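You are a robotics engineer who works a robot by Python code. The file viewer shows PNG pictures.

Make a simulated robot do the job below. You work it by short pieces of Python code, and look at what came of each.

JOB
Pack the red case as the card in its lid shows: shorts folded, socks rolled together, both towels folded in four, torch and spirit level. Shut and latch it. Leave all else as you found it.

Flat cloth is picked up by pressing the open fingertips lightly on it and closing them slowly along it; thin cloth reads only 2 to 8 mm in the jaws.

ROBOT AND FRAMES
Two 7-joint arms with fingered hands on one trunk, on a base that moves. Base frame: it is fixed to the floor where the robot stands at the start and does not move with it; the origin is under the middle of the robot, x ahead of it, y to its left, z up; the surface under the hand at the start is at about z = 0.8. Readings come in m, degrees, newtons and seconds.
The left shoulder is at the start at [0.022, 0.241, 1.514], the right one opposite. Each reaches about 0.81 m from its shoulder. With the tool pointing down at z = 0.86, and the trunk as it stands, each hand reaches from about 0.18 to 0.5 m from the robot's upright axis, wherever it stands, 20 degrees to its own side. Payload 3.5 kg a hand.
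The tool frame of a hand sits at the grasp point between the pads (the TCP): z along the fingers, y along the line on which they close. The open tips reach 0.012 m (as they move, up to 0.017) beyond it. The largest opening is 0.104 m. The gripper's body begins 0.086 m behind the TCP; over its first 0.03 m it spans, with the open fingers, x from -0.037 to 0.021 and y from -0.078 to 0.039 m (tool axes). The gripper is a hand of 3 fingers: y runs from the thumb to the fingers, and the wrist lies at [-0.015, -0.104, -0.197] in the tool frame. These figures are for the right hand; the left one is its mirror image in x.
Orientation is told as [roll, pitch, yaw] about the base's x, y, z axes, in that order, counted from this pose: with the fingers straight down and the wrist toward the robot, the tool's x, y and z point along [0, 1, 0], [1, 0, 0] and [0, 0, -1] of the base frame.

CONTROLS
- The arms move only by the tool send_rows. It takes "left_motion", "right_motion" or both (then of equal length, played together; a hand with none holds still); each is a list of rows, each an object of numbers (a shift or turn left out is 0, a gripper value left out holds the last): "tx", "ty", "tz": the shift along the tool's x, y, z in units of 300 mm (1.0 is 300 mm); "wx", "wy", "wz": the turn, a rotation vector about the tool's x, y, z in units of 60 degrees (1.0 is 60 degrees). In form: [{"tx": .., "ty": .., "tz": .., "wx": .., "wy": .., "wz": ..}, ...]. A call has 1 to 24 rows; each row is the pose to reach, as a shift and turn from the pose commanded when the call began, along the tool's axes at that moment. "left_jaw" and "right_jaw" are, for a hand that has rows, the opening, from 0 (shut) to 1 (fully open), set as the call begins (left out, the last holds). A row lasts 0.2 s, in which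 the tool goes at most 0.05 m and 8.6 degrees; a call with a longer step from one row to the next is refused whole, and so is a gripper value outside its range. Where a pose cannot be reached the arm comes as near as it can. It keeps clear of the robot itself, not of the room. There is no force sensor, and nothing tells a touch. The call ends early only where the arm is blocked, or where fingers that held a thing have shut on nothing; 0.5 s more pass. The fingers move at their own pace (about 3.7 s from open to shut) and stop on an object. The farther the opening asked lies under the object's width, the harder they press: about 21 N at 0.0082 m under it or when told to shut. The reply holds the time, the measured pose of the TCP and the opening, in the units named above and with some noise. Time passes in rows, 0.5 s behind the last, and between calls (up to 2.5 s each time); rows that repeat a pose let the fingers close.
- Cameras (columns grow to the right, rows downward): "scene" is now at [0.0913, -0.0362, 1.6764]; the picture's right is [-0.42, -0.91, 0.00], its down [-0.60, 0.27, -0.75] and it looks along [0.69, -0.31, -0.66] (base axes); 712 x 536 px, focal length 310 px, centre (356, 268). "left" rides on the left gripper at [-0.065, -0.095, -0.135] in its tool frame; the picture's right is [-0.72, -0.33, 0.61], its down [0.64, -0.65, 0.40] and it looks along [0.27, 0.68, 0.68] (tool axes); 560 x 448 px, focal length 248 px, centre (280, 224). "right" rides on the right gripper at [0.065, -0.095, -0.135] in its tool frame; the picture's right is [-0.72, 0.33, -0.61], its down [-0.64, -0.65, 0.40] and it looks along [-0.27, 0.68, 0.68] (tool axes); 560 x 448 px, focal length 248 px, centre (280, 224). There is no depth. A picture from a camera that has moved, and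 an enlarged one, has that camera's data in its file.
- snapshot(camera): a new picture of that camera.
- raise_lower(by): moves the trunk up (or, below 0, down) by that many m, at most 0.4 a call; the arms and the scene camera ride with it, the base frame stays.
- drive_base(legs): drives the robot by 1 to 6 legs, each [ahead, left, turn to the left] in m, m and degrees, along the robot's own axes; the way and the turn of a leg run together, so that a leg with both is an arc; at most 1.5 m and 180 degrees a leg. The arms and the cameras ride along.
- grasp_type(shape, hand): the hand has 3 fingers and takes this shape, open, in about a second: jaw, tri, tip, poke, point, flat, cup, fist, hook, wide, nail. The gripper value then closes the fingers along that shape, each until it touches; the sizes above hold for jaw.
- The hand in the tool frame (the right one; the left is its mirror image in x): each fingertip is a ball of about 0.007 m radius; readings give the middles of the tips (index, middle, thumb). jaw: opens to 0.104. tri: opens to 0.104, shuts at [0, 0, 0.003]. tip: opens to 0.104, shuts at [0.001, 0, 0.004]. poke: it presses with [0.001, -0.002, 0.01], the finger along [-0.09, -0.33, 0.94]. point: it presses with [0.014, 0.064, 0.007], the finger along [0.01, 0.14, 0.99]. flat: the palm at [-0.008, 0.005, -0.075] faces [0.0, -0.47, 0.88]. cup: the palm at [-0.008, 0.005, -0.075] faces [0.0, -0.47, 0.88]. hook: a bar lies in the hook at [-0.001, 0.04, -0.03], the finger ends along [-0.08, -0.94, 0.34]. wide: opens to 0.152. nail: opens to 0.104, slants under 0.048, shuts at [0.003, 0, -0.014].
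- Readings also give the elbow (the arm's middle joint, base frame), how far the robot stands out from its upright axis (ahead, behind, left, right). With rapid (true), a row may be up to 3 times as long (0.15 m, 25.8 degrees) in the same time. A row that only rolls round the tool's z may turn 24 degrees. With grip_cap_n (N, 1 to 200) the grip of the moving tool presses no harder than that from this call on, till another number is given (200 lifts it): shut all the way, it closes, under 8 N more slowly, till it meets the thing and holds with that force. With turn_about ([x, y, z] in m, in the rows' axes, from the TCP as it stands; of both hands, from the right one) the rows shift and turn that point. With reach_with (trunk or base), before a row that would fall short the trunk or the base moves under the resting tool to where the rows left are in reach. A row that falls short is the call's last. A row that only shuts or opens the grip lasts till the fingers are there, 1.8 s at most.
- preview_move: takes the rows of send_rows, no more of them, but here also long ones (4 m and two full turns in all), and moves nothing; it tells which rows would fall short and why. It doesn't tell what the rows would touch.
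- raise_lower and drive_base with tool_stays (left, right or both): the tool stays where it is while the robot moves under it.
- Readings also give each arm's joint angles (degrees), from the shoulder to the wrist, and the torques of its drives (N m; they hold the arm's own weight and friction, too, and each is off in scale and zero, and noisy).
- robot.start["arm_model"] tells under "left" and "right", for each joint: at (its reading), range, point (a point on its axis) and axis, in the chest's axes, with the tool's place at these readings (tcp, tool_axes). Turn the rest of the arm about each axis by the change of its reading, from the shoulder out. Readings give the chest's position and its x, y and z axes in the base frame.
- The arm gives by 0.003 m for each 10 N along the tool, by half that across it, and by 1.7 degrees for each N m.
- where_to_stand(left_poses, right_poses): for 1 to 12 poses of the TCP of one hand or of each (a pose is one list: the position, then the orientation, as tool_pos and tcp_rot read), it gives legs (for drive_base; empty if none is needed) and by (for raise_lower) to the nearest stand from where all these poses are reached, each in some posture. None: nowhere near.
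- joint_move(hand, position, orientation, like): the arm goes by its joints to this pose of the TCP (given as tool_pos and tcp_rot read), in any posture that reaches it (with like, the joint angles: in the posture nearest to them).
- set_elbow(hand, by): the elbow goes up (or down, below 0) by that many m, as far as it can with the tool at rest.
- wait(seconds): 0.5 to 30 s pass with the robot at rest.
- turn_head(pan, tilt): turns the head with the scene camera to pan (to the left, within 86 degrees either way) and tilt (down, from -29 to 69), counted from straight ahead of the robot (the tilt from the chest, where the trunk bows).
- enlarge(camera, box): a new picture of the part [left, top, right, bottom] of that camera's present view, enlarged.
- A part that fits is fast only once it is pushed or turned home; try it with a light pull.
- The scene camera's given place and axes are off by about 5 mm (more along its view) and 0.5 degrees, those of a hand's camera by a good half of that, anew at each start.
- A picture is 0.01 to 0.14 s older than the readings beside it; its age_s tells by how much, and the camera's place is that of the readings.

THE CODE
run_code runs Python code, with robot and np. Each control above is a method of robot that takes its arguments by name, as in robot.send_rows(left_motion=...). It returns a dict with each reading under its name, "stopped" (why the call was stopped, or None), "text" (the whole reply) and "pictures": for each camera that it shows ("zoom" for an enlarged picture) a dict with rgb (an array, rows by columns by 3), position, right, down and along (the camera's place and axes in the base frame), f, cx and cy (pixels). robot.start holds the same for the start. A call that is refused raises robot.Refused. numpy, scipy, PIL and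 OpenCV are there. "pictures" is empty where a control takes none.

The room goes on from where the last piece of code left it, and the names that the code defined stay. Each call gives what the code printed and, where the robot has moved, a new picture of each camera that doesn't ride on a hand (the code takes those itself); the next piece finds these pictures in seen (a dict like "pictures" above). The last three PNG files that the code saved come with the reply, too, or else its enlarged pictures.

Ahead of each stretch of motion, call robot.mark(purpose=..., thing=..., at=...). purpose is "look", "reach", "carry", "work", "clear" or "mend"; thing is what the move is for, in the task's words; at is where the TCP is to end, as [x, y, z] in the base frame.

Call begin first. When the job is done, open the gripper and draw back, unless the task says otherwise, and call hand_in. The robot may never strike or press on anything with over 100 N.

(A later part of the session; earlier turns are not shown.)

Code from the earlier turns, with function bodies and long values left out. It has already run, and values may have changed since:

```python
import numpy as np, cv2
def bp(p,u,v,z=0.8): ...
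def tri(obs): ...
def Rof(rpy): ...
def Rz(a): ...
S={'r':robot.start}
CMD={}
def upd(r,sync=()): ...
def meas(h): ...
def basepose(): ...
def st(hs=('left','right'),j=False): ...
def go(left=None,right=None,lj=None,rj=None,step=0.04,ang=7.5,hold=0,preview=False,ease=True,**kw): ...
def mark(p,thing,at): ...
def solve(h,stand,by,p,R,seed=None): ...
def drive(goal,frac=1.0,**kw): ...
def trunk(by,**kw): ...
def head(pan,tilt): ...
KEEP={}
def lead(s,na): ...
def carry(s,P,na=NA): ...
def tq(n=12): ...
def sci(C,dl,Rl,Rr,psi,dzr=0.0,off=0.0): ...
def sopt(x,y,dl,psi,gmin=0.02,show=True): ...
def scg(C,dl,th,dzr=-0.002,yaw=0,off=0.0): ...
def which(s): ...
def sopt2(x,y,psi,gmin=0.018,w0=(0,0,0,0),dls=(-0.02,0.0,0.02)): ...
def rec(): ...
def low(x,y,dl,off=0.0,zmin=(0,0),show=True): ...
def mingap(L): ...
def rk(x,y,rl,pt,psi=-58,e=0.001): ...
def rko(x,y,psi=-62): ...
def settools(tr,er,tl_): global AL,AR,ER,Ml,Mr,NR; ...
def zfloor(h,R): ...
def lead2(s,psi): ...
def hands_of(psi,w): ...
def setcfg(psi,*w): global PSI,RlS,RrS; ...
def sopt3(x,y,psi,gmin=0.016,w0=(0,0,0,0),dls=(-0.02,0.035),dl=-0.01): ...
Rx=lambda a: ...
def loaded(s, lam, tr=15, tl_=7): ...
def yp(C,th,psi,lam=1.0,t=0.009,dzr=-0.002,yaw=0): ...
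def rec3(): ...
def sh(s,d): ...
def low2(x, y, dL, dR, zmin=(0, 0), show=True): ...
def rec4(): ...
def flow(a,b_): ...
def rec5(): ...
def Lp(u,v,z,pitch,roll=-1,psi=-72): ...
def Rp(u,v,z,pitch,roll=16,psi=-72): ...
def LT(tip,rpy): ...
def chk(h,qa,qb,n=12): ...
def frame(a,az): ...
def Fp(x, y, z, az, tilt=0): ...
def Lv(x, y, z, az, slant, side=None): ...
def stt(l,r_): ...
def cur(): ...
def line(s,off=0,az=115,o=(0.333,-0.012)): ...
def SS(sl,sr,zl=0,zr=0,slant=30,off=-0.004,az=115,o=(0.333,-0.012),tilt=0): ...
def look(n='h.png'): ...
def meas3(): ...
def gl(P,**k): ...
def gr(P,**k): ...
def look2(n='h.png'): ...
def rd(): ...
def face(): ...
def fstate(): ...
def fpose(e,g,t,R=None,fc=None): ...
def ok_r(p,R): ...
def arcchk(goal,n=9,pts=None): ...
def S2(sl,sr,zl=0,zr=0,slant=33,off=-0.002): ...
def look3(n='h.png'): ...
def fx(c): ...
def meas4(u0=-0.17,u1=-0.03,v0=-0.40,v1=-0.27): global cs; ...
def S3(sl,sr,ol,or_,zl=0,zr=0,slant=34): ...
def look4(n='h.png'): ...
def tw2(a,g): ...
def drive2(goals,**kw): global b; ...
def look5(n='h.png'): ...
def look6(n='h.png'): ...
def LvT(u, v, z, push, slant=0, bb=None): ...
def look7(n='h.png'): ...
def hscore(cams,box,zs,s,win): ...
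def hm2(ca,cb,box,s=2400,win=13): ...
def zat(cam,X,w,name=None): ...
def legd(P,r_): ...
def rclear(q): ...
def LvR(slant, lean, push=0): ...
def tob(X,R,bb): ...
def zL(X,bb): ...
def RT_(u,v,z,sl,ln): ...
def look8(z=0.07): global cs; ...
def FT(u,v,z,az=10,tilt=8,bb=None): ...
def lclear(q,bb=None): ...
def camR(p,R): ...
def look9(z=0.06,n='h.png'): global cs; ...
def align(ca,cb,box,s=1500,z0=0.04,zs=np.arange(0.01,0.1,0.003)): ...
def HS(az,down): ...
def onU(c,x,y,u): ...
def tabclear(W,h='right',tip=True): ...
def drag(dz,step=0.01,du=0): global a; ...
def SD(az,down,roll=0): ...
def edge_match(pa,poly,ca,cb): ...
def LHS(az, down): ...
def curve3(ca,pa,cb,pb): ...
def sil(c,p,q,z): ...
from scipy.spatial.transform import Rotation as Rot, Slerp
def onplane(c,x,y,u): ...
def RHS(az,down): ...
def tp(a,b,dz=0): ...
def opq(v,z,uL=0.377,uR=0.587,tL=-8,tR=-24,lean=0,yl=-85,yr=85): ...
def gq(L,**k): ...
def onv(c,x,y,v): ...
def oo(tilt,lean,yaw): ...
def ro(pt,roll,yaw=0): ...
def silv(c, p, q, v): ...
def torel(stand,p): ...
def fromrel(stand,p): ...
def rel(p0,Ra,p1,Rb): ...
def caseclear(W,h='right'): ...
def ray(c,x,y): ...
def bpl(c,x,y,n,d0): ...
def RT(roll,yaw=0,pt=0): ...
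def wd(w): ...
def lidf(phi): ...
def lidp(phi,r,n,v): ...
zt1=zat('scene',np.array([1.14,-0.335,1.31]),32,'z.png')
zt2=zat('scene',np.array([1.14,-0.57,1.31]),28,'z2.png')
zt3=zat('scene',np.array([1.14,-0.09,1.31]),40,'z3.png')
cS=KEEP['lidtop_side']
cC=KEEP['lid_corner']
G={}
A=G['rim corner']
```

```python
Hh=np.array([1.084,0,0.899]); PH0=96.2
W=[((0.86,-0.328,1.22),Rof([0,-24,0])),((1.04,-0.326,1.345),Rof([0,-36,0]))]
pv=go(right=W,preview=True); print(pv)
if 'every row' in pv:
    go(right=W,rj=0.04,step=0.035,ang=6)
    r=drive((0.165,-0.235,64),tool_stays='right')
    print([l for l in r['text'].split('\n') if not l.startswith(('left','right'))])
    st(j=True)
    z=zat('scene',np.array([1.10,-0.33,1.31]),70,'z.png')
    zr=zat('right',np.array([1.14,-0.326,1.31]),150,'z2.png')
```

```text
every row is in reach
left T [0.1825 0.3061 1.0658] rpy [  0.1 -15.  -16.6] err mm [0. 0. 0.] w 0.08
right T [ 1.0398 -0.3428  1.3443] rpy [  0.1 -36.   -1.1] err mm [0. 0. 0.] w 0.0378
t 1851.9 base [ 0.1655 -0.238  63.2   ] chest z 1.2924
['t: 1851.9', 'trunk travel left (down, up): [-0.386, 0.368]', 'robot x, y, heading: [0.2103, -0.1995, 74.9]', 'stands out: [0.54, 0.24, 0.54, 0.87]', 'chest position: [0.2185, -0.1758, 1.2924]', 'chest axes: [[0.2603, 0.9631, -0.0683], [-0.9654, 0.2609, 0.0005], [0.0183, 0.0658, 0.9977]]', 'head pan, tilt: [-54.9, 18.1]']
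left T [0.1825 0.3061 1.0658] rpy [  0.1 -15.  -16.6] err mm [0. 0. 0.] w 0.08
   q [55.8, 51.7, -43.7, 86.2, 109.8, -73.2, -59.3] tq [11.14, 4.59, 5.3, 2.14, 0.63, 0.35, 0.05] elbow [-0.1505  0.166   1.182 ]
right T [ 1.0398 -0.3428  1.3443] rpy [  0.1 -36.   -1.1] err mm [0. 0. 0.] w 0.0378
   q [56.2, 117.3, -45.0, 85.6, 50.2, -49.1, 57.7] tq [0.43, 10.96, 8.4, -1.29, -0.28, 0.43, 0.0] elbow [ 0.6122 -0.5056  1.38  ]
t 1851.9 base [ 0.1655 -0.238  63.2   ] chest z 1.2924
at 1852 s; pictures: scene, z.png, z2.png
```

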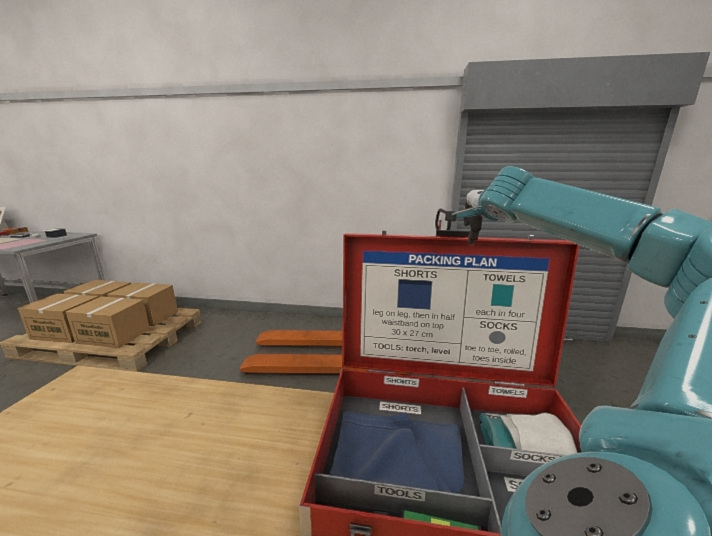

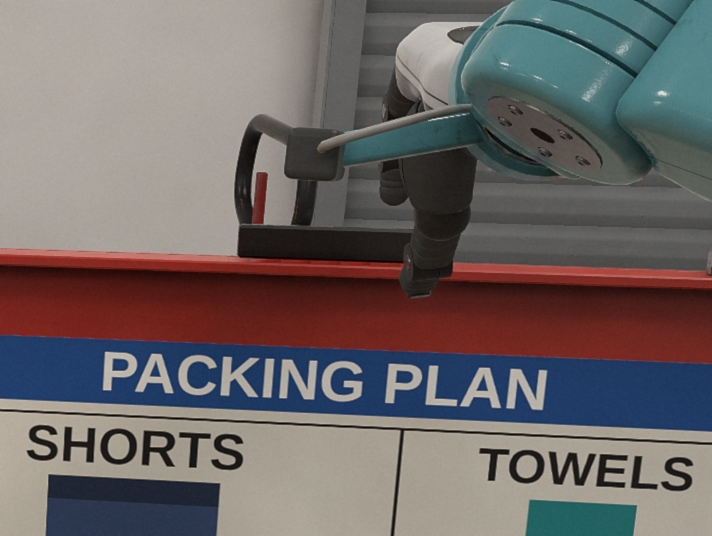

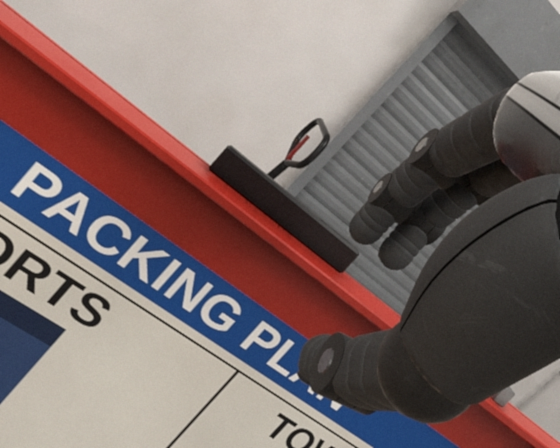

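```python
for n,L in [('tab TL',[(z,239,230),(zr,228,149),(cS,112,73)]),('tab BL',[(z,240,257),(zr,209,170),(cS,111,111)])]:
    print(n,*tri(L)); print('  2view',*tri(L[:2]))
print('TR',tri([(zr,357,259),(cS,254,84)]))
def links(w):
    f=(w-0.017)/(0.05-0.017)
    th=np.array([[-0.018,0.0025],[-0.029,-0.019],[-0.039,-0.049]])*(1-f)+np.array([[-0.0325,0.003],[-0.038,-0.019],[-0.042,-0.049]])*f
    fi=np.array([[0.013,0.004],[0.022,-0.011],[0.030,-0.034]])*(1-f)+np.array([[0.032,0.004],[0.036,-0.013],[0.038,-0.038]])*f
    def dens(P,rs): 
        t=np.linspace(0,2,21); return np.stack([np.interp(t,[0,1,2],P[:,0]),np.interp(t,[0,1,2],P[:,1])],1),np.interp(t,[0,0.7,1,1.3,2],rs)
    return dens(th,[0.007,0.0075,0.0095,0.009,0.014]),dens(fi,[0.007,0.007,0.0085,0.0075,0.009])
LB=[([0.402,0],[0.408,0.033]),([0,0.028],[0.408,0.033]),([0.408,0.020],[0.424,0.027])]
def cage(rt,nt,al,w):
    # TCP at (rt,nt) in lid frame, al = hand pitch minus lid-aligned pitch
    a=np.radians(-al); yv=np.array([np.sin(a),np.cos(a)]); zv=np.array([-np.cos(a),np.sin(a)]); out=[]
    for P,rs in links(w):
        Q=np.array([rt,nt])+P[:,:1]*yv+P[:,1:]*zv
        d=np.min([np.linalg.norm(np.maximum(np.maximum(np.array(lo)-Q,Q-np.array(hi)),0),axis=1)-rs for lo,hi in LB],0)
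        out.append((round(float(d.min()),4),np.round(Q[0],3).tolist()))
    return out
for al,rt in [(-42,0.398),(-42,0.403),(-25,0.395),(-10,0.39),(0,0.388),(10,0.388),(20,0.39),(20,0.394)]:
    print(al,rt)
    for nt in (0.012,0.016,0.020,0.024): print('    ',nt,cage(rt,nt,al,0.038))
```

```text
tab TL [ 1.1486 -0.2768  1.3198] [array([ 1.7, -1.3]), array([-3.2,  0.6]), array([ 0.8, -1.5])]
  2view [ 1.1679 -0.2778  1.3154] [array([-0.2, -0.2]), array([0. , 0.2])]
tab BL [ 1.1468 -0.2775  1.305 ] [array([ 0.1, -0.5]), array([-1.1,  0.8]), array([ 0.4, -1.1])]
  2view [ 1.1519 -0.2778  1.3038] [array([-0.3, -0.3]), array([0.1, 0.4])]
TR (array([ 1.1485, -0.3758,  1.3195]), [array([ 0.1, -0.1]), array([-0.1,  0.2])])
-42 0.398
     0.012 [(0.0171, [0.378, -0.006]), (-0.0063, [0.412, 0.033])]
     0.016 [(0.0151, [0.378, -0.002]), (-0.0032, [0.412, 0.037])]
     0.02 [(0.0129, [0.378, 0.002]), (0.0001, [0.412, 0.041])]
     0.024 [(0.0101, [0.378, 0.006]), (0.0038, [0.412, 0.045])]
-42 0.403
     0.012 [(0.0128, [0.383, -0.006]), (-0.0039, [0.417, 0.033])]
     0.016 [(0.0108, [0.383, -0.002]), (-0.0002, [0.417, 0.037])]
     0.02 [(0.0087, [0.383, 0.002]), (0.0031, [0.417, 0.041])]
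     0.024 [(0.0066, [0.383, 0.006]), (0.0062, [0.417, 0.045])]
-25 0.395
     0.012 [(0.0157, [0.381, -0.011]), (-0.0041, [0.402, 0.036])]
     0.016 [(0.0127, [0.381, -0.007]), (-0.0002, [0.402, 0.04])]
     0.02 [(0.0097, [0.381, -0.003]), (0.0038, [0.402, 0.044])]
     0.024 [(0.0064, [0.381, 0.001]), (0.0078, [0.402, 0.048])]
-10 0.39
     0.012 [(0.0147, [0.382, -0.014]), (-0.0026, [0.39, 0.037])]
     0.016 [(0.0111, [0.382, -0.01]), (0.0014, [0.39, 0.041])]
     0.02 [(0.0075, [0.382, -0.006]), (0.0054, [0.39, 0.045])]
     0.024 [(0.0036, [0.382, -0.002]), (0.0094, [0.39, 0.049])]
0 0.388
     0.012 [(0.0125, [0.385, -0.015]), (-0.0029, [0.384, 0.037])]
     0.016 [(0.0087, [0.385, -0.011]), (0.0011, [0.384, 0.041])]
     0.02 [(0.0049, [0.385, -0.007]), (0.0051, [0.384, 0.045])]
     0.024 [(0.0011, [0.385, -0.003]), (0.0091, [0.384, 0.049])]
10 0.388
     0.012 [(0.0097, [0.39, -0.015]), (-0.004, [0.38, 0.036])]
     0.016 [(0.0058, [0.39, -0.011]), (0.0, [0.38, 0.04])]
     0.02 [(0.0018, [0.39, -0.007]), (0.004, [0.38, 0.044])]
     0.024 [(-0.0022, [0.39, -0.003]), (0.008, [0.38, 0.048])]
20 0.39
     0.012 [(0.007, [0.397, -0.015]), (-0.0058, [0.378, 0.034])]
     0.016 [(0.003, [0.397, -0.011]), (-0.0018, [0.378, 0.038])]
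     0.02 [(-0.001, [0.397, -0.007]), (0.0022, [0.378, 0.042])]
     0.024 [(-0.005, [0.397, -0.003]), (0.0062, [0.378, 0.046])]
20 0.394
     0.012 [(0.0072, [0.401, -0.015]), (-0.0058, [0.382, 0.034])]
     0.016 [(0.0032, [0.401, -0.011]), (-0.0018, [0.382, 0.038])]
     0.02 [(-0.0008, [0.401, -0.007]), (0.0022, [0.382, 0.042])]
     0.024 [(-0.0048, [0.401, -0.003]), (0.0062, [0.382, 0.046])]
at 1852 s; pictures: none, as the robot has not moved
```

```python
VL=-0.326
def LP(phi,al,rt,nt): return (lidp(phi,rt,nt,VL),Rof([0,phi-90+al,0]))
pG,RG=LP(PH0,-42,0.398,0.0215)
W=[(pG-0.05*RG[:,2]+0.008*RG[:,1],RG),(pG-0.006*RG[:,2]+0.006*RG[:,1],RG),(pG,RG)]
print(pG,[np.round(w[0],3) for w in W])
WP=[LP(92,-34,0.397,0.018),LP(87,-24,0.395,0.016),LP(78,-10,0.388,0.017),LP(68,-4,0.384,0.019),LP(58,0,0.381,0.02)]
pv=go(right=W+WP,preview=True); print(pv)
if 'every row' in pv:
    go(right=W,rj=0.04,step=0.012,ang=4)
    st(('right',),j=True); print(S['r']['right_fingertips'])
    z=zat('scene',np.array([1.13,-0.33,1.30]),50,'z.png')
    zr=zat('right',np.array([1.14,-0.326,1.30]),150,'z2.png')
```

```text
[ 1.1484 -0.326   1.2924] [array([ 1.126, -0.326,  1.338]), array([ 1.15 , -0.326,  1.301]), array([ 1.148, -0.326,  1.292])]
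every row is in reach
right T [ 1.1486 -0.3245  1.2928] rpy [  0.2 -36.   -0.2] err mm [0.2 1.5 0.4] w 0.0378
   q [-1.5, 100.1, 8.3, 45.9, 57.1, -33.1, 40.0] tq [6.66, 21.52, 5.53, -0.02, -0.16, 0.45, 0.06] elbow [ 0.6811 -0.4096  1.345 ]
t 1854.9 base [ 0.1654 -0.2379 63.2   ] chest z 1.2921
[[0.0055, 0.0265, 0.0045], [-0.0108, 0.0269, 0.0037], [-0.0007, -0.0273, 0.0027]]
at 1855 s; pictures: scene, z.png, z2.png
```

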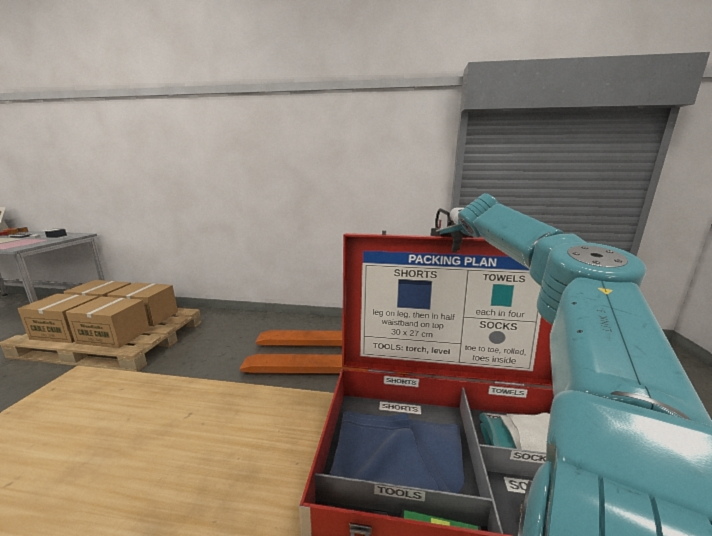

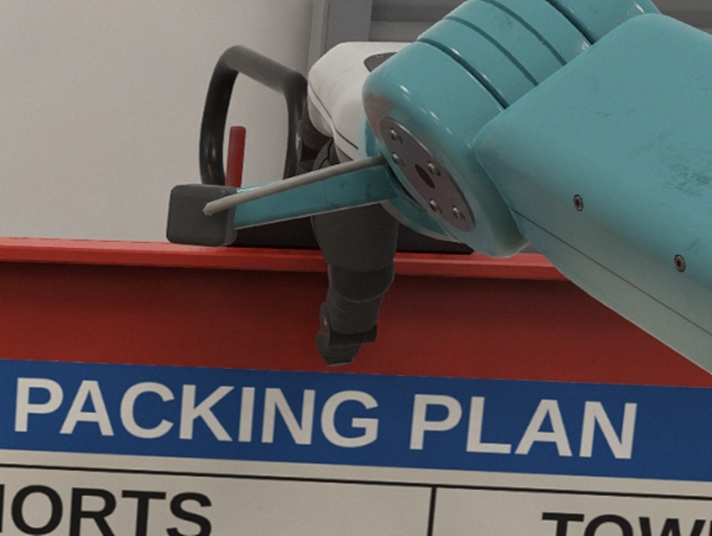

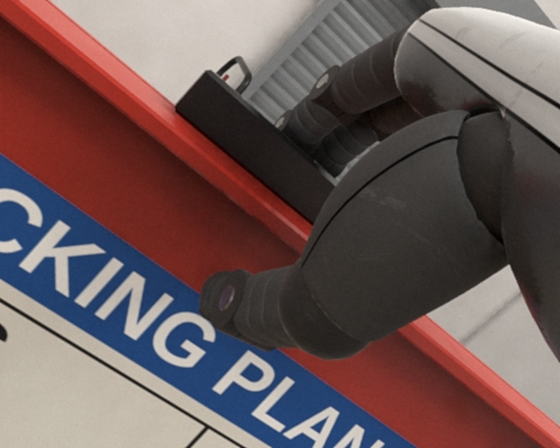

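```python
mark('work','lid',lidp(1.5,0.40,0.02,VL))
go(right=WP[:3],step=0.014,ang=4)
st(('right',),j=True); print(S['r']['right_fingertips'])
p,R=meas('right')
z=zat('scene',p,60,'z.png')
zr=zat('right',p,150,'z2.png')
```

```text
right T [ 1.0198 -0.3252  1.2821] rpy [ -0.1 -21.9   0. ] err mm [-0.1  0.8  0. ] w 0.0399
   q [50.2, 116.4, -44.5, 84.4, 64.4, -53.3, 52.2] tq [0.7, 11.87, 7.35, -1.28, 0.04, -0.01, -0.02] elbow [ 0.6195 -0.4949  1.387 ]
t 1857.6 base [ 0.1654 -0.2379 63.2   ] chest z 1.2931
[[0.0049, 0.0264, 0.003], [-0.0104, 0.026, 0.0047], [-0.0007, -0.0273, 0.0027]]
at 1858 s; pictures: scene, z.png, z2.png
```

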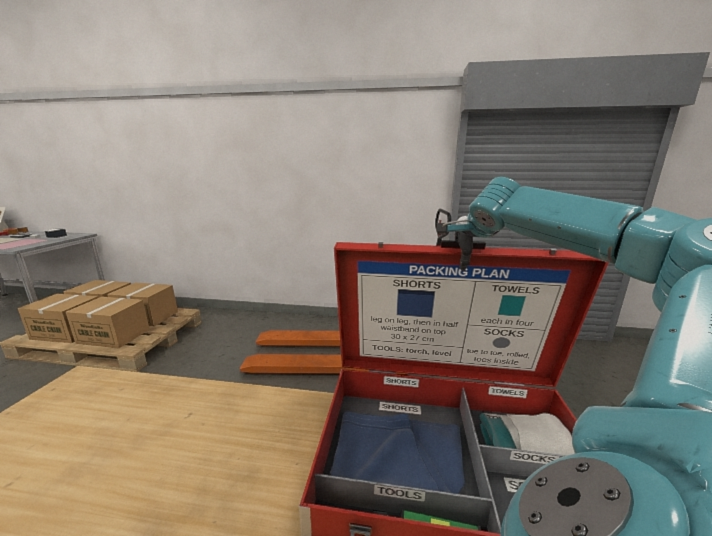

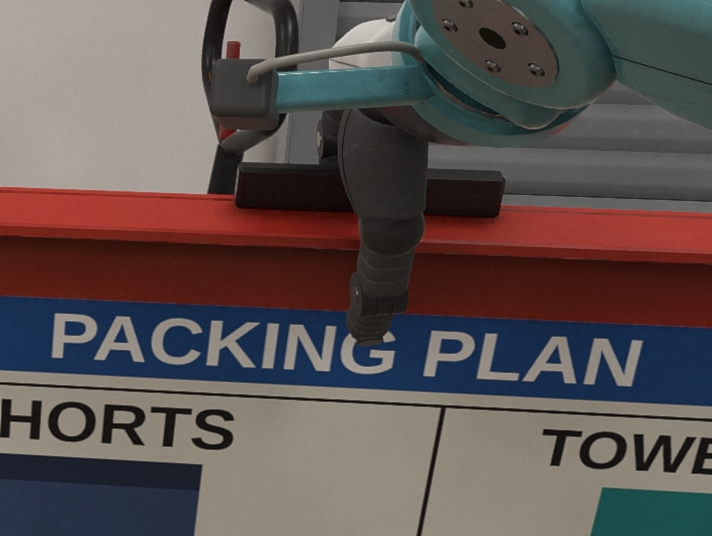

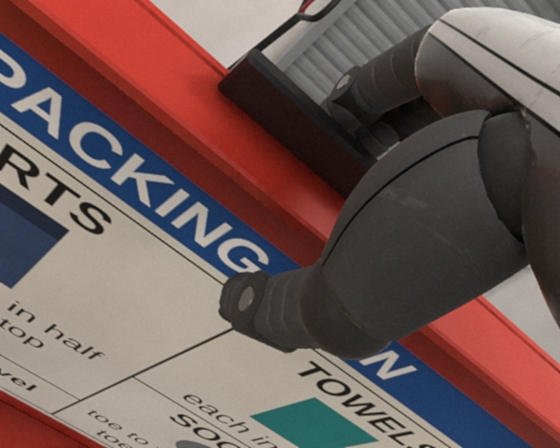

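```python
def lidc(X):
    d=X-Hh; r=np.hypot(d[0],d[2]); return round(float(r),4),round(float(np.degrees(np.arctan2(d[2],-d[0]))),2)
print('ref TL',lidc(G['tab TL']),'BL',lidc(G['tab BL']))
print('TL',lidc(bpl(zr,252,52,[0,1,0],-0.2765)),'BL',lidc(bpl(zr,219,90,[0,1,0],-0.2765)))
X,e=tri([(z,238,208),(zr,219,90)]); print(X,lidc(X))
pv=go(right=WP[3:],preview=True); print(pv)
if 'every row' in pv:
    go(right=WP[3:],step=0.02,ang=4)
    st(('right',),j=True); print(S['r']['right_fingertips'])
    p,R=meas('right')
    z=zat('scene',p,70,'z.png')
    zr=zat('right',p,150,'z2.png')
```

```text
ref TL (0.4254, 98.74) BL (0.4104, 98.92)
TL (0.4252, 82.11) BL (0.4137, 80.69)
[ 1.0231 -0.2772  1.3043] (0.4099, 81.46)
every row is in reach
right T [ 0.8985 -0.3249  1.2327] rpy [  0. -32.  -0.] err mm [-0.6  1.1 -0. ] w 0.0399
   q [66.8, 134.0, -69.0, 127.2, 33.6, -56.9, 88.9] tq [-2.89, 6.16, 7.17, -1.21, -0.42, -0.06, 0.09] elbow [ 0.5377 -0.5597  1.387 ]
t 1859.7 base [ 0.1654 -0.2379 63.2   ] chest z 1.2931
[[0.0064, 0.026, 0.004], [-0.0123, 0.0261, 0.0027], [-0.0007, -0.0273, 0.0027]]
at 1860 s; pictures: scene, z.png, z2.png
```

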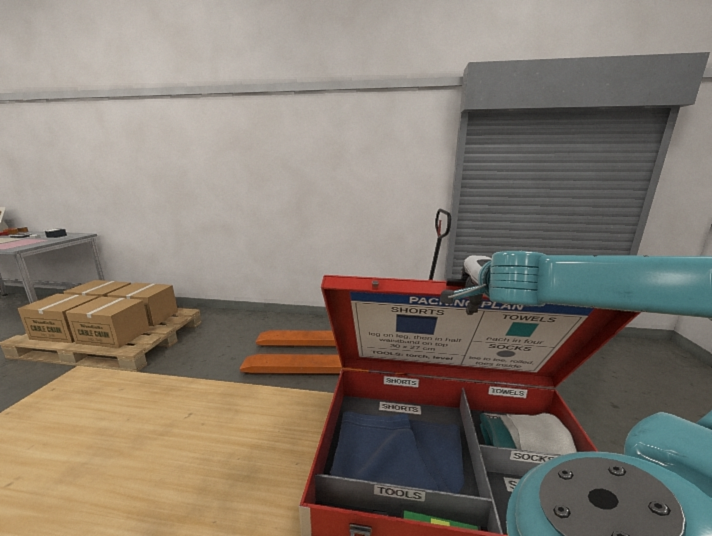

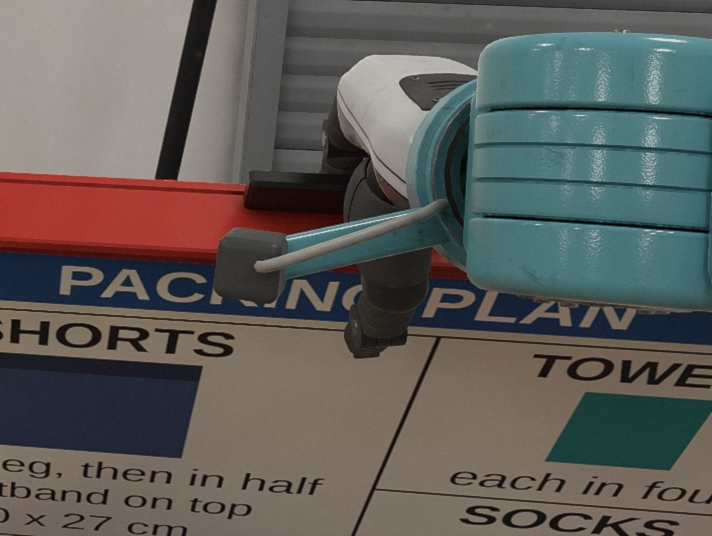

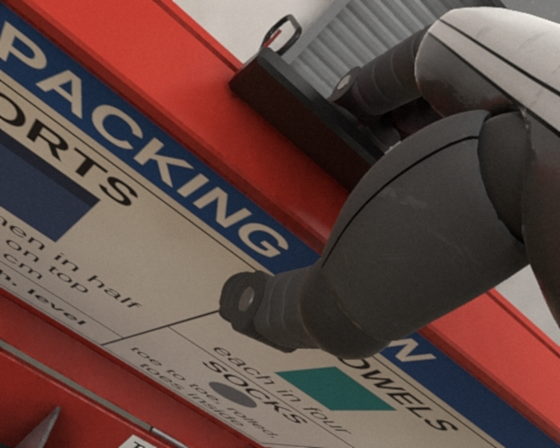

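```python
X,e=tri([(z,245,208),(zr,230,85)]); print(X,lidc(X),'phi',lidc(X)[1]-2.72,e)
X,e=tri([(z,251,180),(zr,265,55)]); print(X,lidc(X),'phi',lidc(X)[1]-2.54,e)
print(cage(0.381,0.02,0,0.04))
```

```text
[ 0.8862 -0.2771  1.2617] (0.4132, 61.39) phi 58.67 [array([ 0., -0.]), array([-0., -0.])]
[ 0.8791 -0.2775  1.276 ] (0.429, 61.48) phi 58.94 [array([ 0.7, -0.1]), array([-0.8, -0.5])]
[(0.0059, [0.378, -0.008]), (0.0062, [0.377, 0.046])]
at 1860 s; pictures: none, as the robot has not moved
```

```python
r=drive((0.12,-0.27,10),tool_stays='right')
print([l for l in r['text'].split('\n') if not l.startswith(('left','right'))])
head(-15,42)
st(j=True); print(S['r']['right_fingertips'])
p,R=meas('right')
zr=zat('right',p,150,'z2.png')
print(lidc(p))
```

```text
left T [0.5656 0.0473 1.0653] rpy [  0.  -15.  -69.5] err mm [0. 0. 0.] w 0.08
right T [ 0.9004 -0.32    1.2328] rpy [ -0.2 -31.9   0.3] err mm [0. 0. 0.] w 0.0397
t 1867.8 base [ 0.1217 -0.273  10.2   ] chest z 1.2926
['t: 1867.8', 'trunk travel left (down, up): [-0.387, 0.367]', 'robot x, y, heading: [0.1745, -0.2427, 21.9]', 'stands out: [0.8, 0.24, 0.54, 0.38]', 'chest position: [0.1974, -0.2296, 1.2926]', 'chest axes: [[0.9248, 0.3742, -0.0687], [-0.3751, 0.927, -0.0002], [0.0636, 0.026, 0.9976]]', 'head pan, tilt: [-54.9, 18.1]']
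left T [0.5656 0.047  1.0654] rpy [  0.  -15.  -69.5] err mm [-0.1 -0.3  0.1] w 0.08
   q [55.8, 51.7, -43.7, 86.1, 109.8, -73.2, -59.3] tq [10.94, 4.61, 5.31, 2.06, 0.68, 0.35, 0.03] elbow [0.2522 0.2266 1.183 ]
right T [ 0.9003 -0.3204  1.2327] rpy [ -0.2 -31.9   0.3] err mm [-0.1 -0.4 -0.1] w 0.0397
   q [82.7, 16.8, -54.0, 62.1, 13.9, -63.0, 48.8] tq [21.3, -0.06, 5.59, 3.53, -0.35, 0.43, 0.04] elbow [ 0.5092 -0.5099  1.25  ]
t 1869.2 base [ 0.1217 -0.273  10.2   ] chest z 1.2926
[[0.0062, 0.0269, 0.0043], [-0.0111, 0.027, 0.0043], [-0.0007, -0.0273, 0.0027]]
(0.3809, 61.17)
at 1869 s; pictures: scene, z2.png
```

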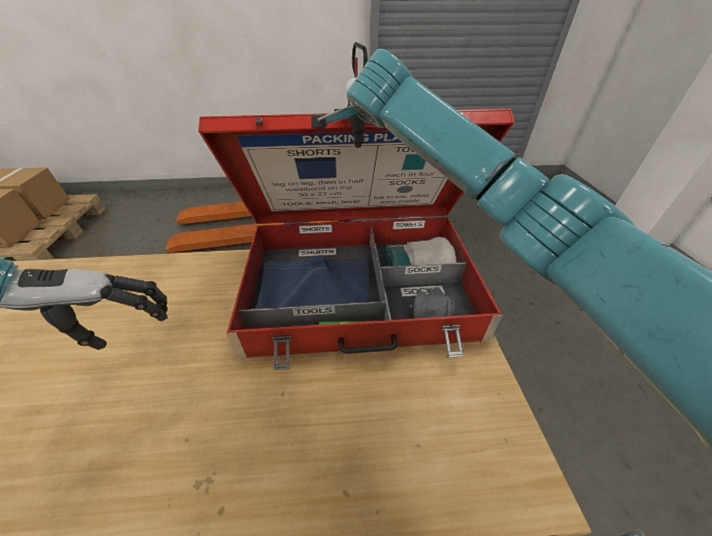

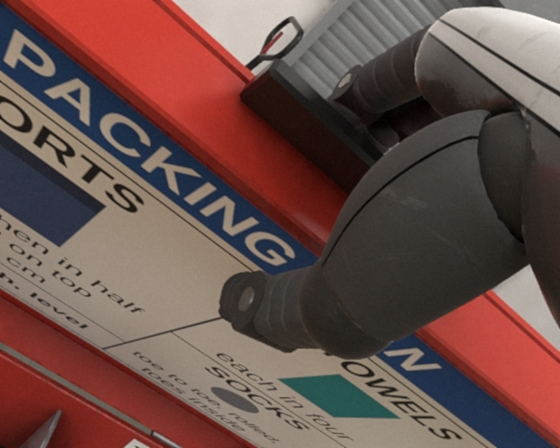

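```python
VL=-0.322
W=[LP(50,3,0.382,0.02),LP(40,7,0.383,0.02),LP(30,11,0.385,0.02),LP(20,15,0.388,0.0195),LP(12,18,0.391,0.019),LP(6,20,0.393,0.019)]
pv=go(right=W,preview=True); print(pv)
if 'every row' in pv:
    go(right=W,step=0.025,ang=5)
    st(('right',),j=True); print(S['r']['right_fingertips'])
    p,R=meas('right')
    z=zat('scene',p,70,'z.png')
    zr=zat('right',p,150,'z2.png')
    zl=zat('left',p,70,'z3.png')
```

```text
every row is in reach
right T [ 0.6956 -0.3221  0.9587] rpy [ -0.3 -64.2   0.2] err mm [ 0.5 -0.1 -0.3] w 0.0403
   q [34.8, 26.7, -76.3, 87.4, -68.2, -76.9, 110.2] tq [13.11, -0.65, 5.36, 5.57, -1.07, -0.46, 0.13] elbow [ 0.3773 -0.5796  1.052 ]
t 1872.7 base [ 0.1217 -0.273  10.2   ] chest z 1.2921
[[0.0062, 0.0269, 0.0043], [-0.0111, 0.027, 0.0043], [-0.0001, -0.0302, 0.0029]]
at 1873 s; pictures: scene, z.png, z2.png, z3.png
```

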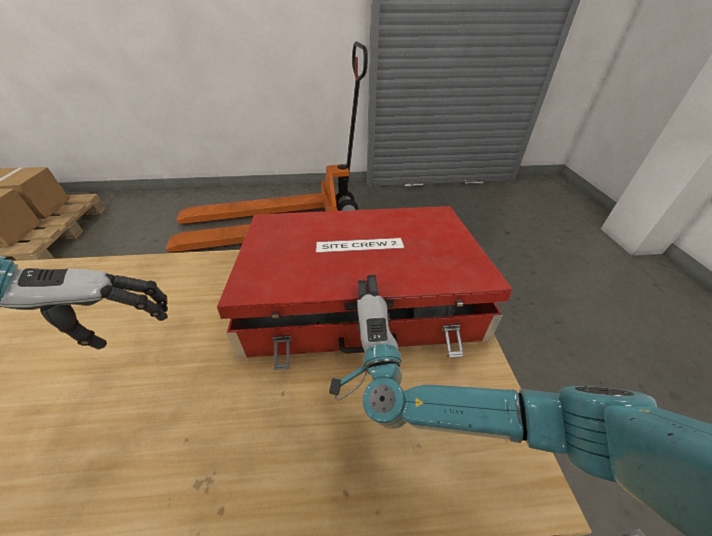

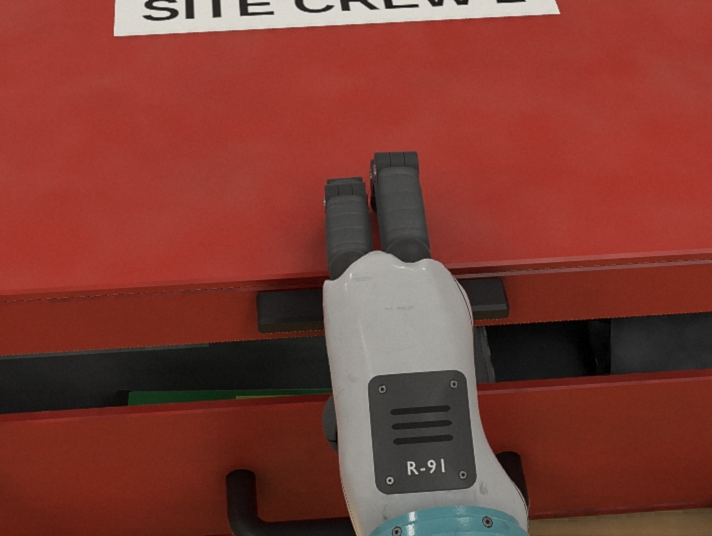

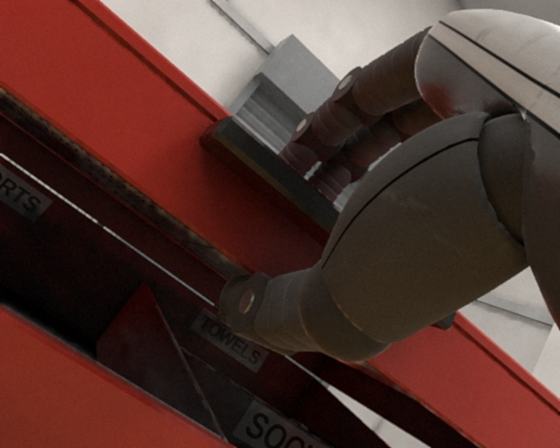

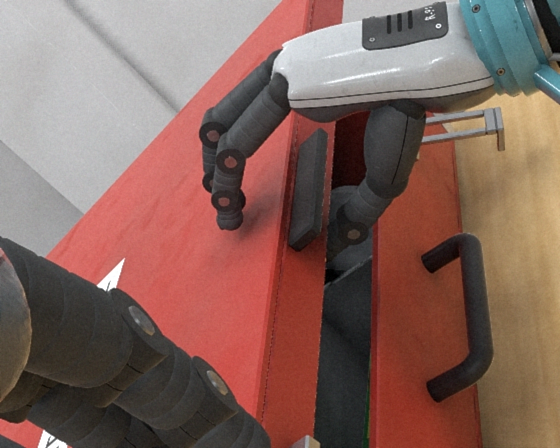

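```python
R=CMD['right'][1]
W=[((0.6925,VL,0.940),Rof([0,-66,0])),((0.685,VL,0.9355),Rof([0,-67,0])),((0.674,VL,0.933),Rof([0,-67,0])),((0.655,VL,0.931),Rof([0,-66,0])),((0.635,VL,0.935),Rof([0,-64,0]))]
pv=go(right=W,preview=True); print(pv)
if 'every row' in pv:
    go(right=W,step=0.005,ang=3)
    st(('right',)); print(S['r']['right_fingertips'])
    z=zat('scene',np.array([0.68,-0.33,0.89]),175,'z.png')
    zl=zat('left',np.array([0.66,-0.16,0.89]),110,'z3.png')
    zr=zat('right',np.array([0.67,-0.30,0.9]),200,'z2.png')
```

```text
every row is in reach
right T [ 0.6349 -0.3225  0.9348] rpy [  0.5 -64.2  -0.3] err mm [-0.1 -0.5 -0.2] w 0.0405
t 1876.4 base [ 0.1217 -0.273  10.2   ] chest z 1.2923
[[0.0062, 0.0269, 0.0043], [-0.0111, 0.027, 0.0043], [0.0, -0.0274, 0.003]]
at 1876 s; pictures: scene, z.png, z3.png, z2.png
```

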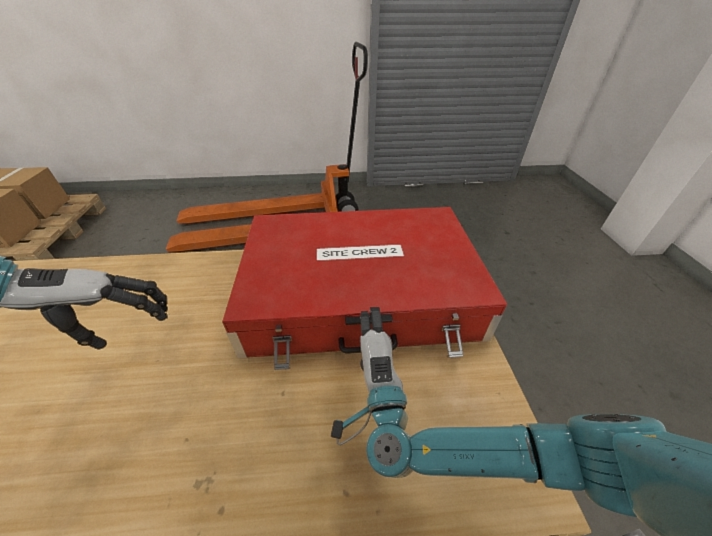

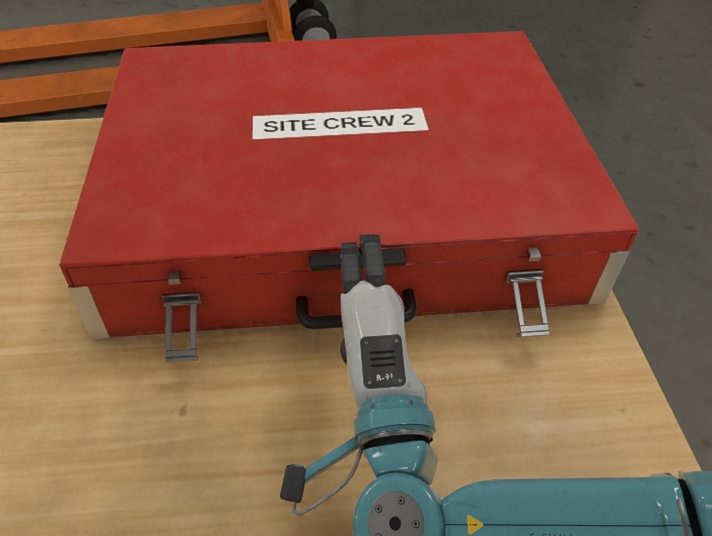

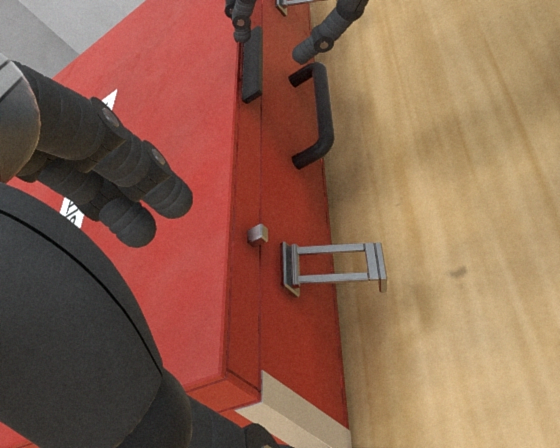

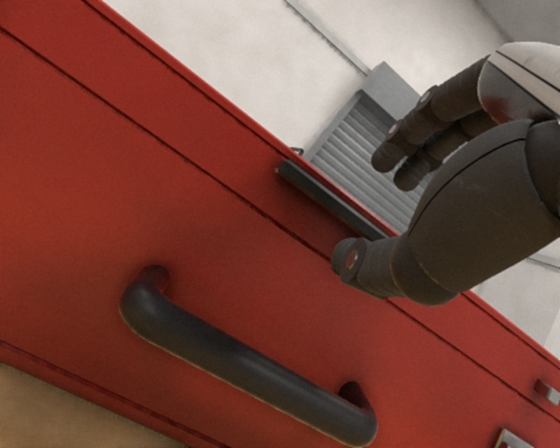

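```python
sL=zat('scene',np.array([0.65,-0.136,0.875]),28,'z.png')
lL=zat('left',np.array([0.65,-0.136,0.87]),47,'z2.png')
sR=zat('scene',np.array([0.65,-0.518,0.875]),28,'z3.png')
```

```text
at 1876 s; pictures: z.png, z2.png, z3.png
```

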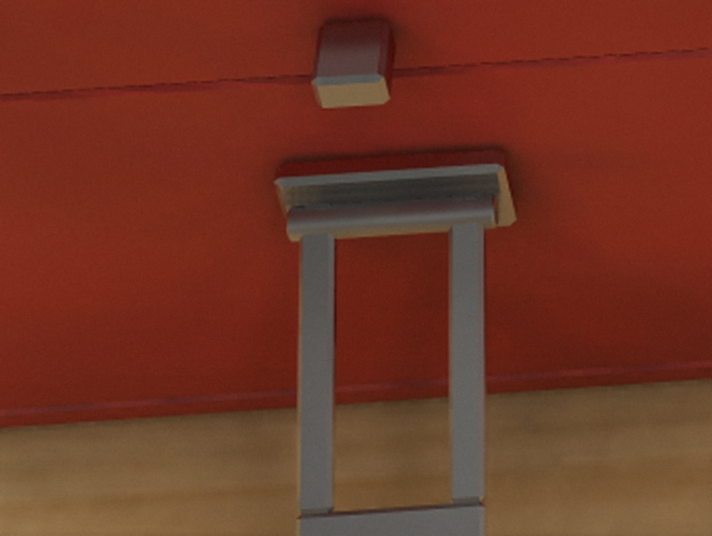

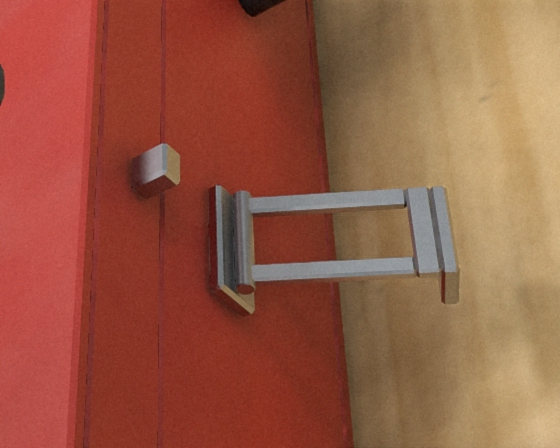

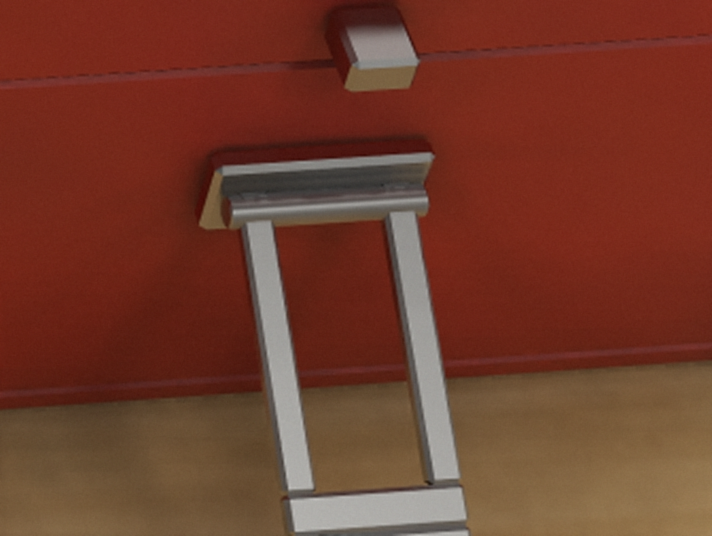

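```python
kL=KEEP['latchL_side']; sL2=zat('scene',np.array([0.635,-0.136,0.855]),28,'z.png')
Q={}
for n,L in [('pivot L end',[(sL,289,224),(lL,246,288),(kL,203,293)]),('lug front top L',[(sL,314,80),(lL,167,176)]),('lug front top R',[(sL,384,77),(lL,164,145)]),('lug front bot L',[(sL,322,107),(lL,180,184)]),('bar joint L',[(sL,300,518),(lL,417,272),(kL,408,203)]),('bar joint R',[(sL,483,506),(lL,406,190),(kL,331,140)]),('lip top L',[(lL,457,270),(kL,453,186)]),('lip tip L',[(lL,459,301),(kL,441,246)]),('lip top R',[(lL,444,187),(kL,368,125)])]:
    X,e=tri(L); Q[n]=X; print(n,np.round(X,4),np.round(e,1).tolist())
for n in ['bar joint L','lip top L','lip tip L']:
    d=Q[n]-Q['pivot L end']; print(n,np.hypot(d[0],d[2]),np.degrees(np.arctan2(-d[0],-d[2])))
print('right: pivot ends',bp(sR,226,214,0.869),bp(sR,428,203,0.869),'lug',bp(sR,380,66,0.914))
print(tri([(sR,427,203),(KEEP['latchR_side'],400,205)]),tri([(sR,463,487),(KEEP['latchR_side'],140,452)]))
```

```text
pivot L end [ 0.6656 -0.1206  0.8678] [[1.8, 4.1], [-4.2, 2.5], [1.7, -3.4]]
lug front top L [ 0.6617 -0.1328  0.9123] [[0.0, 7.9], [-4.6, -0.1]]
lug front top R [ 0.6619 -0.1444  0.9127] [[0.0, 4.4], [-2.5, -0.1]]
lug front bot L [ 0.6609 -0.1332  0.9066] [[-0.0, 5.6], [-3.2, -0.1]]
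bar joint L [ 0.6221 -0.1234  0.8439] [[0.3, 4.1], [-2.5, 1.6], [-0.3, -1.8]]
bar joint R [ 0.6221 -0.1545  0.8439] [[-0.1, 4.5], [-2.2, 1.0], [-0.7, -1.0]]
lip top L [ 0.6122 -0.1244  0.837 ] [[0.4, 1.0], [-0.9, -1.0]]
lip tip L [ 0.62   -0.1252  0.8213] [[0.8, 2.9], [-2.1, -3.0]]
lip top R [ 0.6123 -0.1561  0.8371] [[-0.1, -0.2], [0.2, 0.1]]
bar joint L 0.049700190889341335 61.180700066197296
lip top L 0.06172035069471591 60.018959782963954
lip tip L 0.06518351334809928 44.38803591020217
right: pivot ends [ 0.6684 -0.5009  0.869 ] [ 0.6682 -0.5375  0.869 ] lug [ 0.6643 -0.5177  0.914 ]
(array([ 0.6678, -0.5367,  0.8701]), [array([-1.3, -1.6]), array([-1.1,  2.4])]) (array([ 0.6244, -0.5337,  0.8479]), [array([-3.3, -3.8]), array([-3. ,  5.9])])
at 1876 s; pictures: z.png
```

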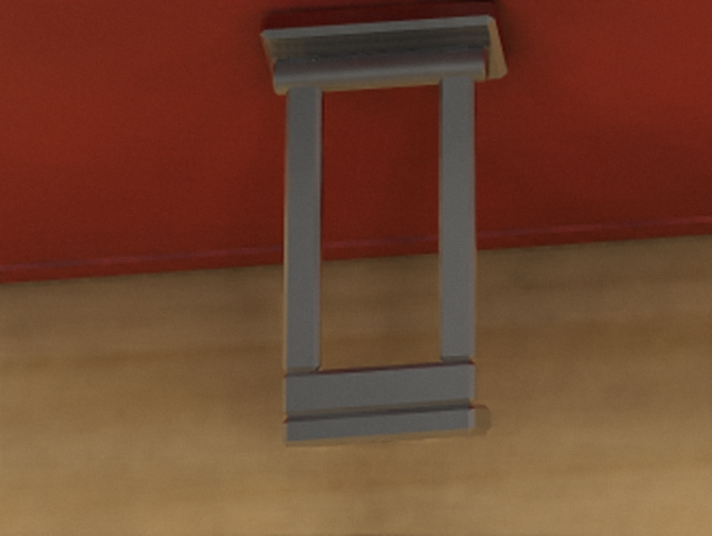

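```python
PV={'left':np.array([0.6662,-0.139,0.8683]),'right':np.array([0.668,-0.519,0.8693])}
def lat(h,psi,r=0.0555,t=0.002):
    a=np.radians(psi); d=np.array([-np.sin(a),0,-np.cos(a)]); tt=np.array([np.cos(a),0,-np.sin(a)])
    return PV[h]+r*d+t*tt
def RB(h,beta,yaw=0): return Rz(yaw)@Rot.from_euler('y',beta-90,degrees=True).as_matrix()@Rof([0,0,-90 if h=='left' else 90])
def RA(h,beta,yaw=0): return Rz(yaw)@Rot.from_euler('y',beta-90,degrees=True).as_matrix()@Rof([0,0,90 if h=='left' else -90])
b=basepose(); by=-0.222
for h in ('left','right'):
  for nm,F in (('B',RB),('A',RA)):
    q=np.array(S['r'][h+'_joint angles']); print(h,nm)
    for psi,be in [(61,70),(61,60),(100,55),(140,45),(180,45),(180,30)]:
        q2,d=solve(h,b,by,lat(h,psi),F(h,be),seed=q); print('   ',psi,be,np.round(lat(h,psi),3),None if q2 is None else np.round(q2),round(d,3))
        if q2 is not None: q=q2
print(go(left=[(lat('left',61)+[-0.02,0,0.04],RB('left',65)),(lat('left',61),RB('left',65)),(lat('left',120),RB('left',52)),(lat('left',180),RB('left',35))],preview=True))
```

```text
left B
    61 70 [ 0.619 -0.139  0.84 ] [ 49.  20. -63.  68.  78. -49. -79.] 0.513
    61 60 [ 0.619 -0.139  0.84 ] [ 44.  24. -63.  76.  71. -40. -79.] 0.493
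    100 55 [ 0.611 -0.139  0.876] [ 43.  29. -63.  88.  63. -39. -71.] 0.458
    140 45 [ 0.629 -0.139  0.91 ] [ 42.  30. -61.  93.  56. -34. -70.] 0.443
    180 45 [ 0.664 -0.139  0.924] [ 48.  27. -62.  85.  62. -34. -74.] 0.466
    180 30 [ 0.664 -0.139  0.924] [ 40.  29. -61.  88.  51. -20. -77.] 0.456
left A
    61 70 [ 0.619 -0.139  0.84 ] [ 31. -20. -32.  56. -43. -91. 124.] 0.539
    61 60 [ 0.619 -0.139  0.84 ] [ 33.  -9. -53.  63. -28. -94. 141.] 0.526
    100 55 [ 0.611 -0.139  0.876] [ 31.  -6. -55.  75. -31. -99. 140.] 0.496
    140 45 [ 0.629 -0.139  0.91 ] [ 31.  -4. -57.  78. -36. -97. 145.] 0.486
    180 45 [ 0.664 -0.139  0.924] [ 36.  -7. -54.  71. -34. -94. 144.] 0.506
    180 30 [ 0.664 -0.139  0.924] [ 33.  -5. -59.  71. -44. -88. 160.] 0.507
right B
    61 70 [ 0.62  -0.519  0.841] [ 51.  65. -83.  87. -64.  27.  85.] 0.459
    61 60 [ 0.62  -0.519  0.841] [ 45.  68. -81.  93. -64.  15.  78.] 0.442
    100 55 [ 0.613 -0.519  0.877] [ 50.  74. -86. 103. -74.   8.  87.] 0.408
    140 45 [ 0.631 -0.519  0.911] [ 59.  77. -97. 107. -75.  -2.  84.] 0.392
    180 45 [ 0.666 -0.519  0.925] [ 57.  74. -88. 102. -70.   5.  80.] 0.412
    180 30 [ 0.666 -0.519  0.925] [ 47.  74. -85. 103. -91. -13.  88.] 0.408
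right A
    61 70 [ 0.62  -0.519  0.841] [  17.   21.  -28.   95.  -17. -104.  127.] 0.436
    61 60 [ 0.62  -0.519  0.841] [ 12.  22. -29.  98. -24. -98. 136.] 0.425
    100 55 [ 0.613 -0.519  0.877] [   9.   24.  -29.  107.  -26. -101.  137.] 0.392
    140 45 [ 0.631 -0.519  0.911] [  9.  25. -30. 110. -32. -98. 142.] 0.381
    180 45 [ 0.666 -0.519  0.925] [ 15.  24. -29. 105. -30. -97. 139.] 0.398
    180 30 [ 0.666 -0.519  0.925] [ 10.  24. -32. 103. -42. -88. 155.] 0.405
every row is in reach
at 1876 s; pictures: scene
```

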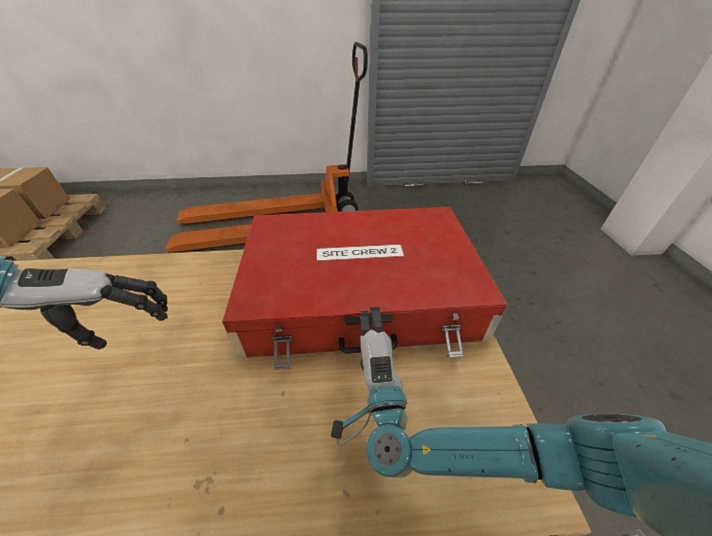

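```python
pL=lat('left',61); RL=RB('left',65)
mark('reach','left latch',pL)
r=robot.grasp_type(shape='tip',hand='left'); upd(r); print(r['left_fingertips'],r['left_width'])
WL=[((0.575,-0.03,1.0),RB('left',80,12)),((0.595,-0.12,0.92),RB('left',68,2)),(pL-0.03*RL[:,2],RL)]
WR=[((0.638,-0.31,0.985),Rof([0,-45,10])),((0.71,-0.27,0.975),Rof([0,-10,35])),((0.72,-0.265,0.948),Rof([0,-3,40]))]
pv=go(left=WL,right=WR,preview=True); print(pv)
if 'every row' in pv:
    go(left=WL,right=WR,lj=0.048,rj=0.012,step=0.025,ang=6)
    st(j=True); print(S['r']['left_fingertips'],S['r']['right_fingertips'])
    z=zat('scene',np.array([0.625,-0.139,0.86]),40,'z.png')
    zl=zat('left',np.array([0.625,-0.139,0.85]),110,'z2.png')
```

```text
[[-0.0002, 0.0569, 0.0025], [0.0089, -0.0037, -0.0421], [0.0002, -0.059, 0.0021]] 0.0987
every row is in reach
left T [ 0.6058 -0.1387  0.8666] rpy [ 25.    0.3 -90. ] err mm [-0.2  0.3 -0.2] w 0.0466
   q [47.0, 25.4, -63.8, 81.5, 70.6, -46.6, -70.4] tq [11.76, -0.04, 4.76, 3.51, 0.35, 0.44, 0.0] elbow [0.3038 0.1158 1.092 ]
right T [ 0.7197 -0.2651  0.9491] rpy [ 0.  -2.8 39.9] err mm [-0.3 -0.1  1.1] w 0.0105
   q [71.7, 29.9, -83.8, 80.0, 53.2, -45.4, 29.6] tq [16.99, 0.81, 7.68, 2.55, -0.09, 0.36, 0.08] elbow [ 0.4842 -0.5762  1.19  ]
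t 1880.8 base [ 0.1217 -0.273  10.2   ] chest z 1.2924
[[0.0001, 0.0313, 0.0035], [0.0096, -0.0036, -0.0473], [0.0003, -0.0308, 0.0023]] [[0.0058, 0.0132, 0.0045], [-0.0113, 0.0133, 0.0041], [-0.0012, -0.0148, 0.003]]
at 1881 s; pictures: scene, z.png, z2.png
```

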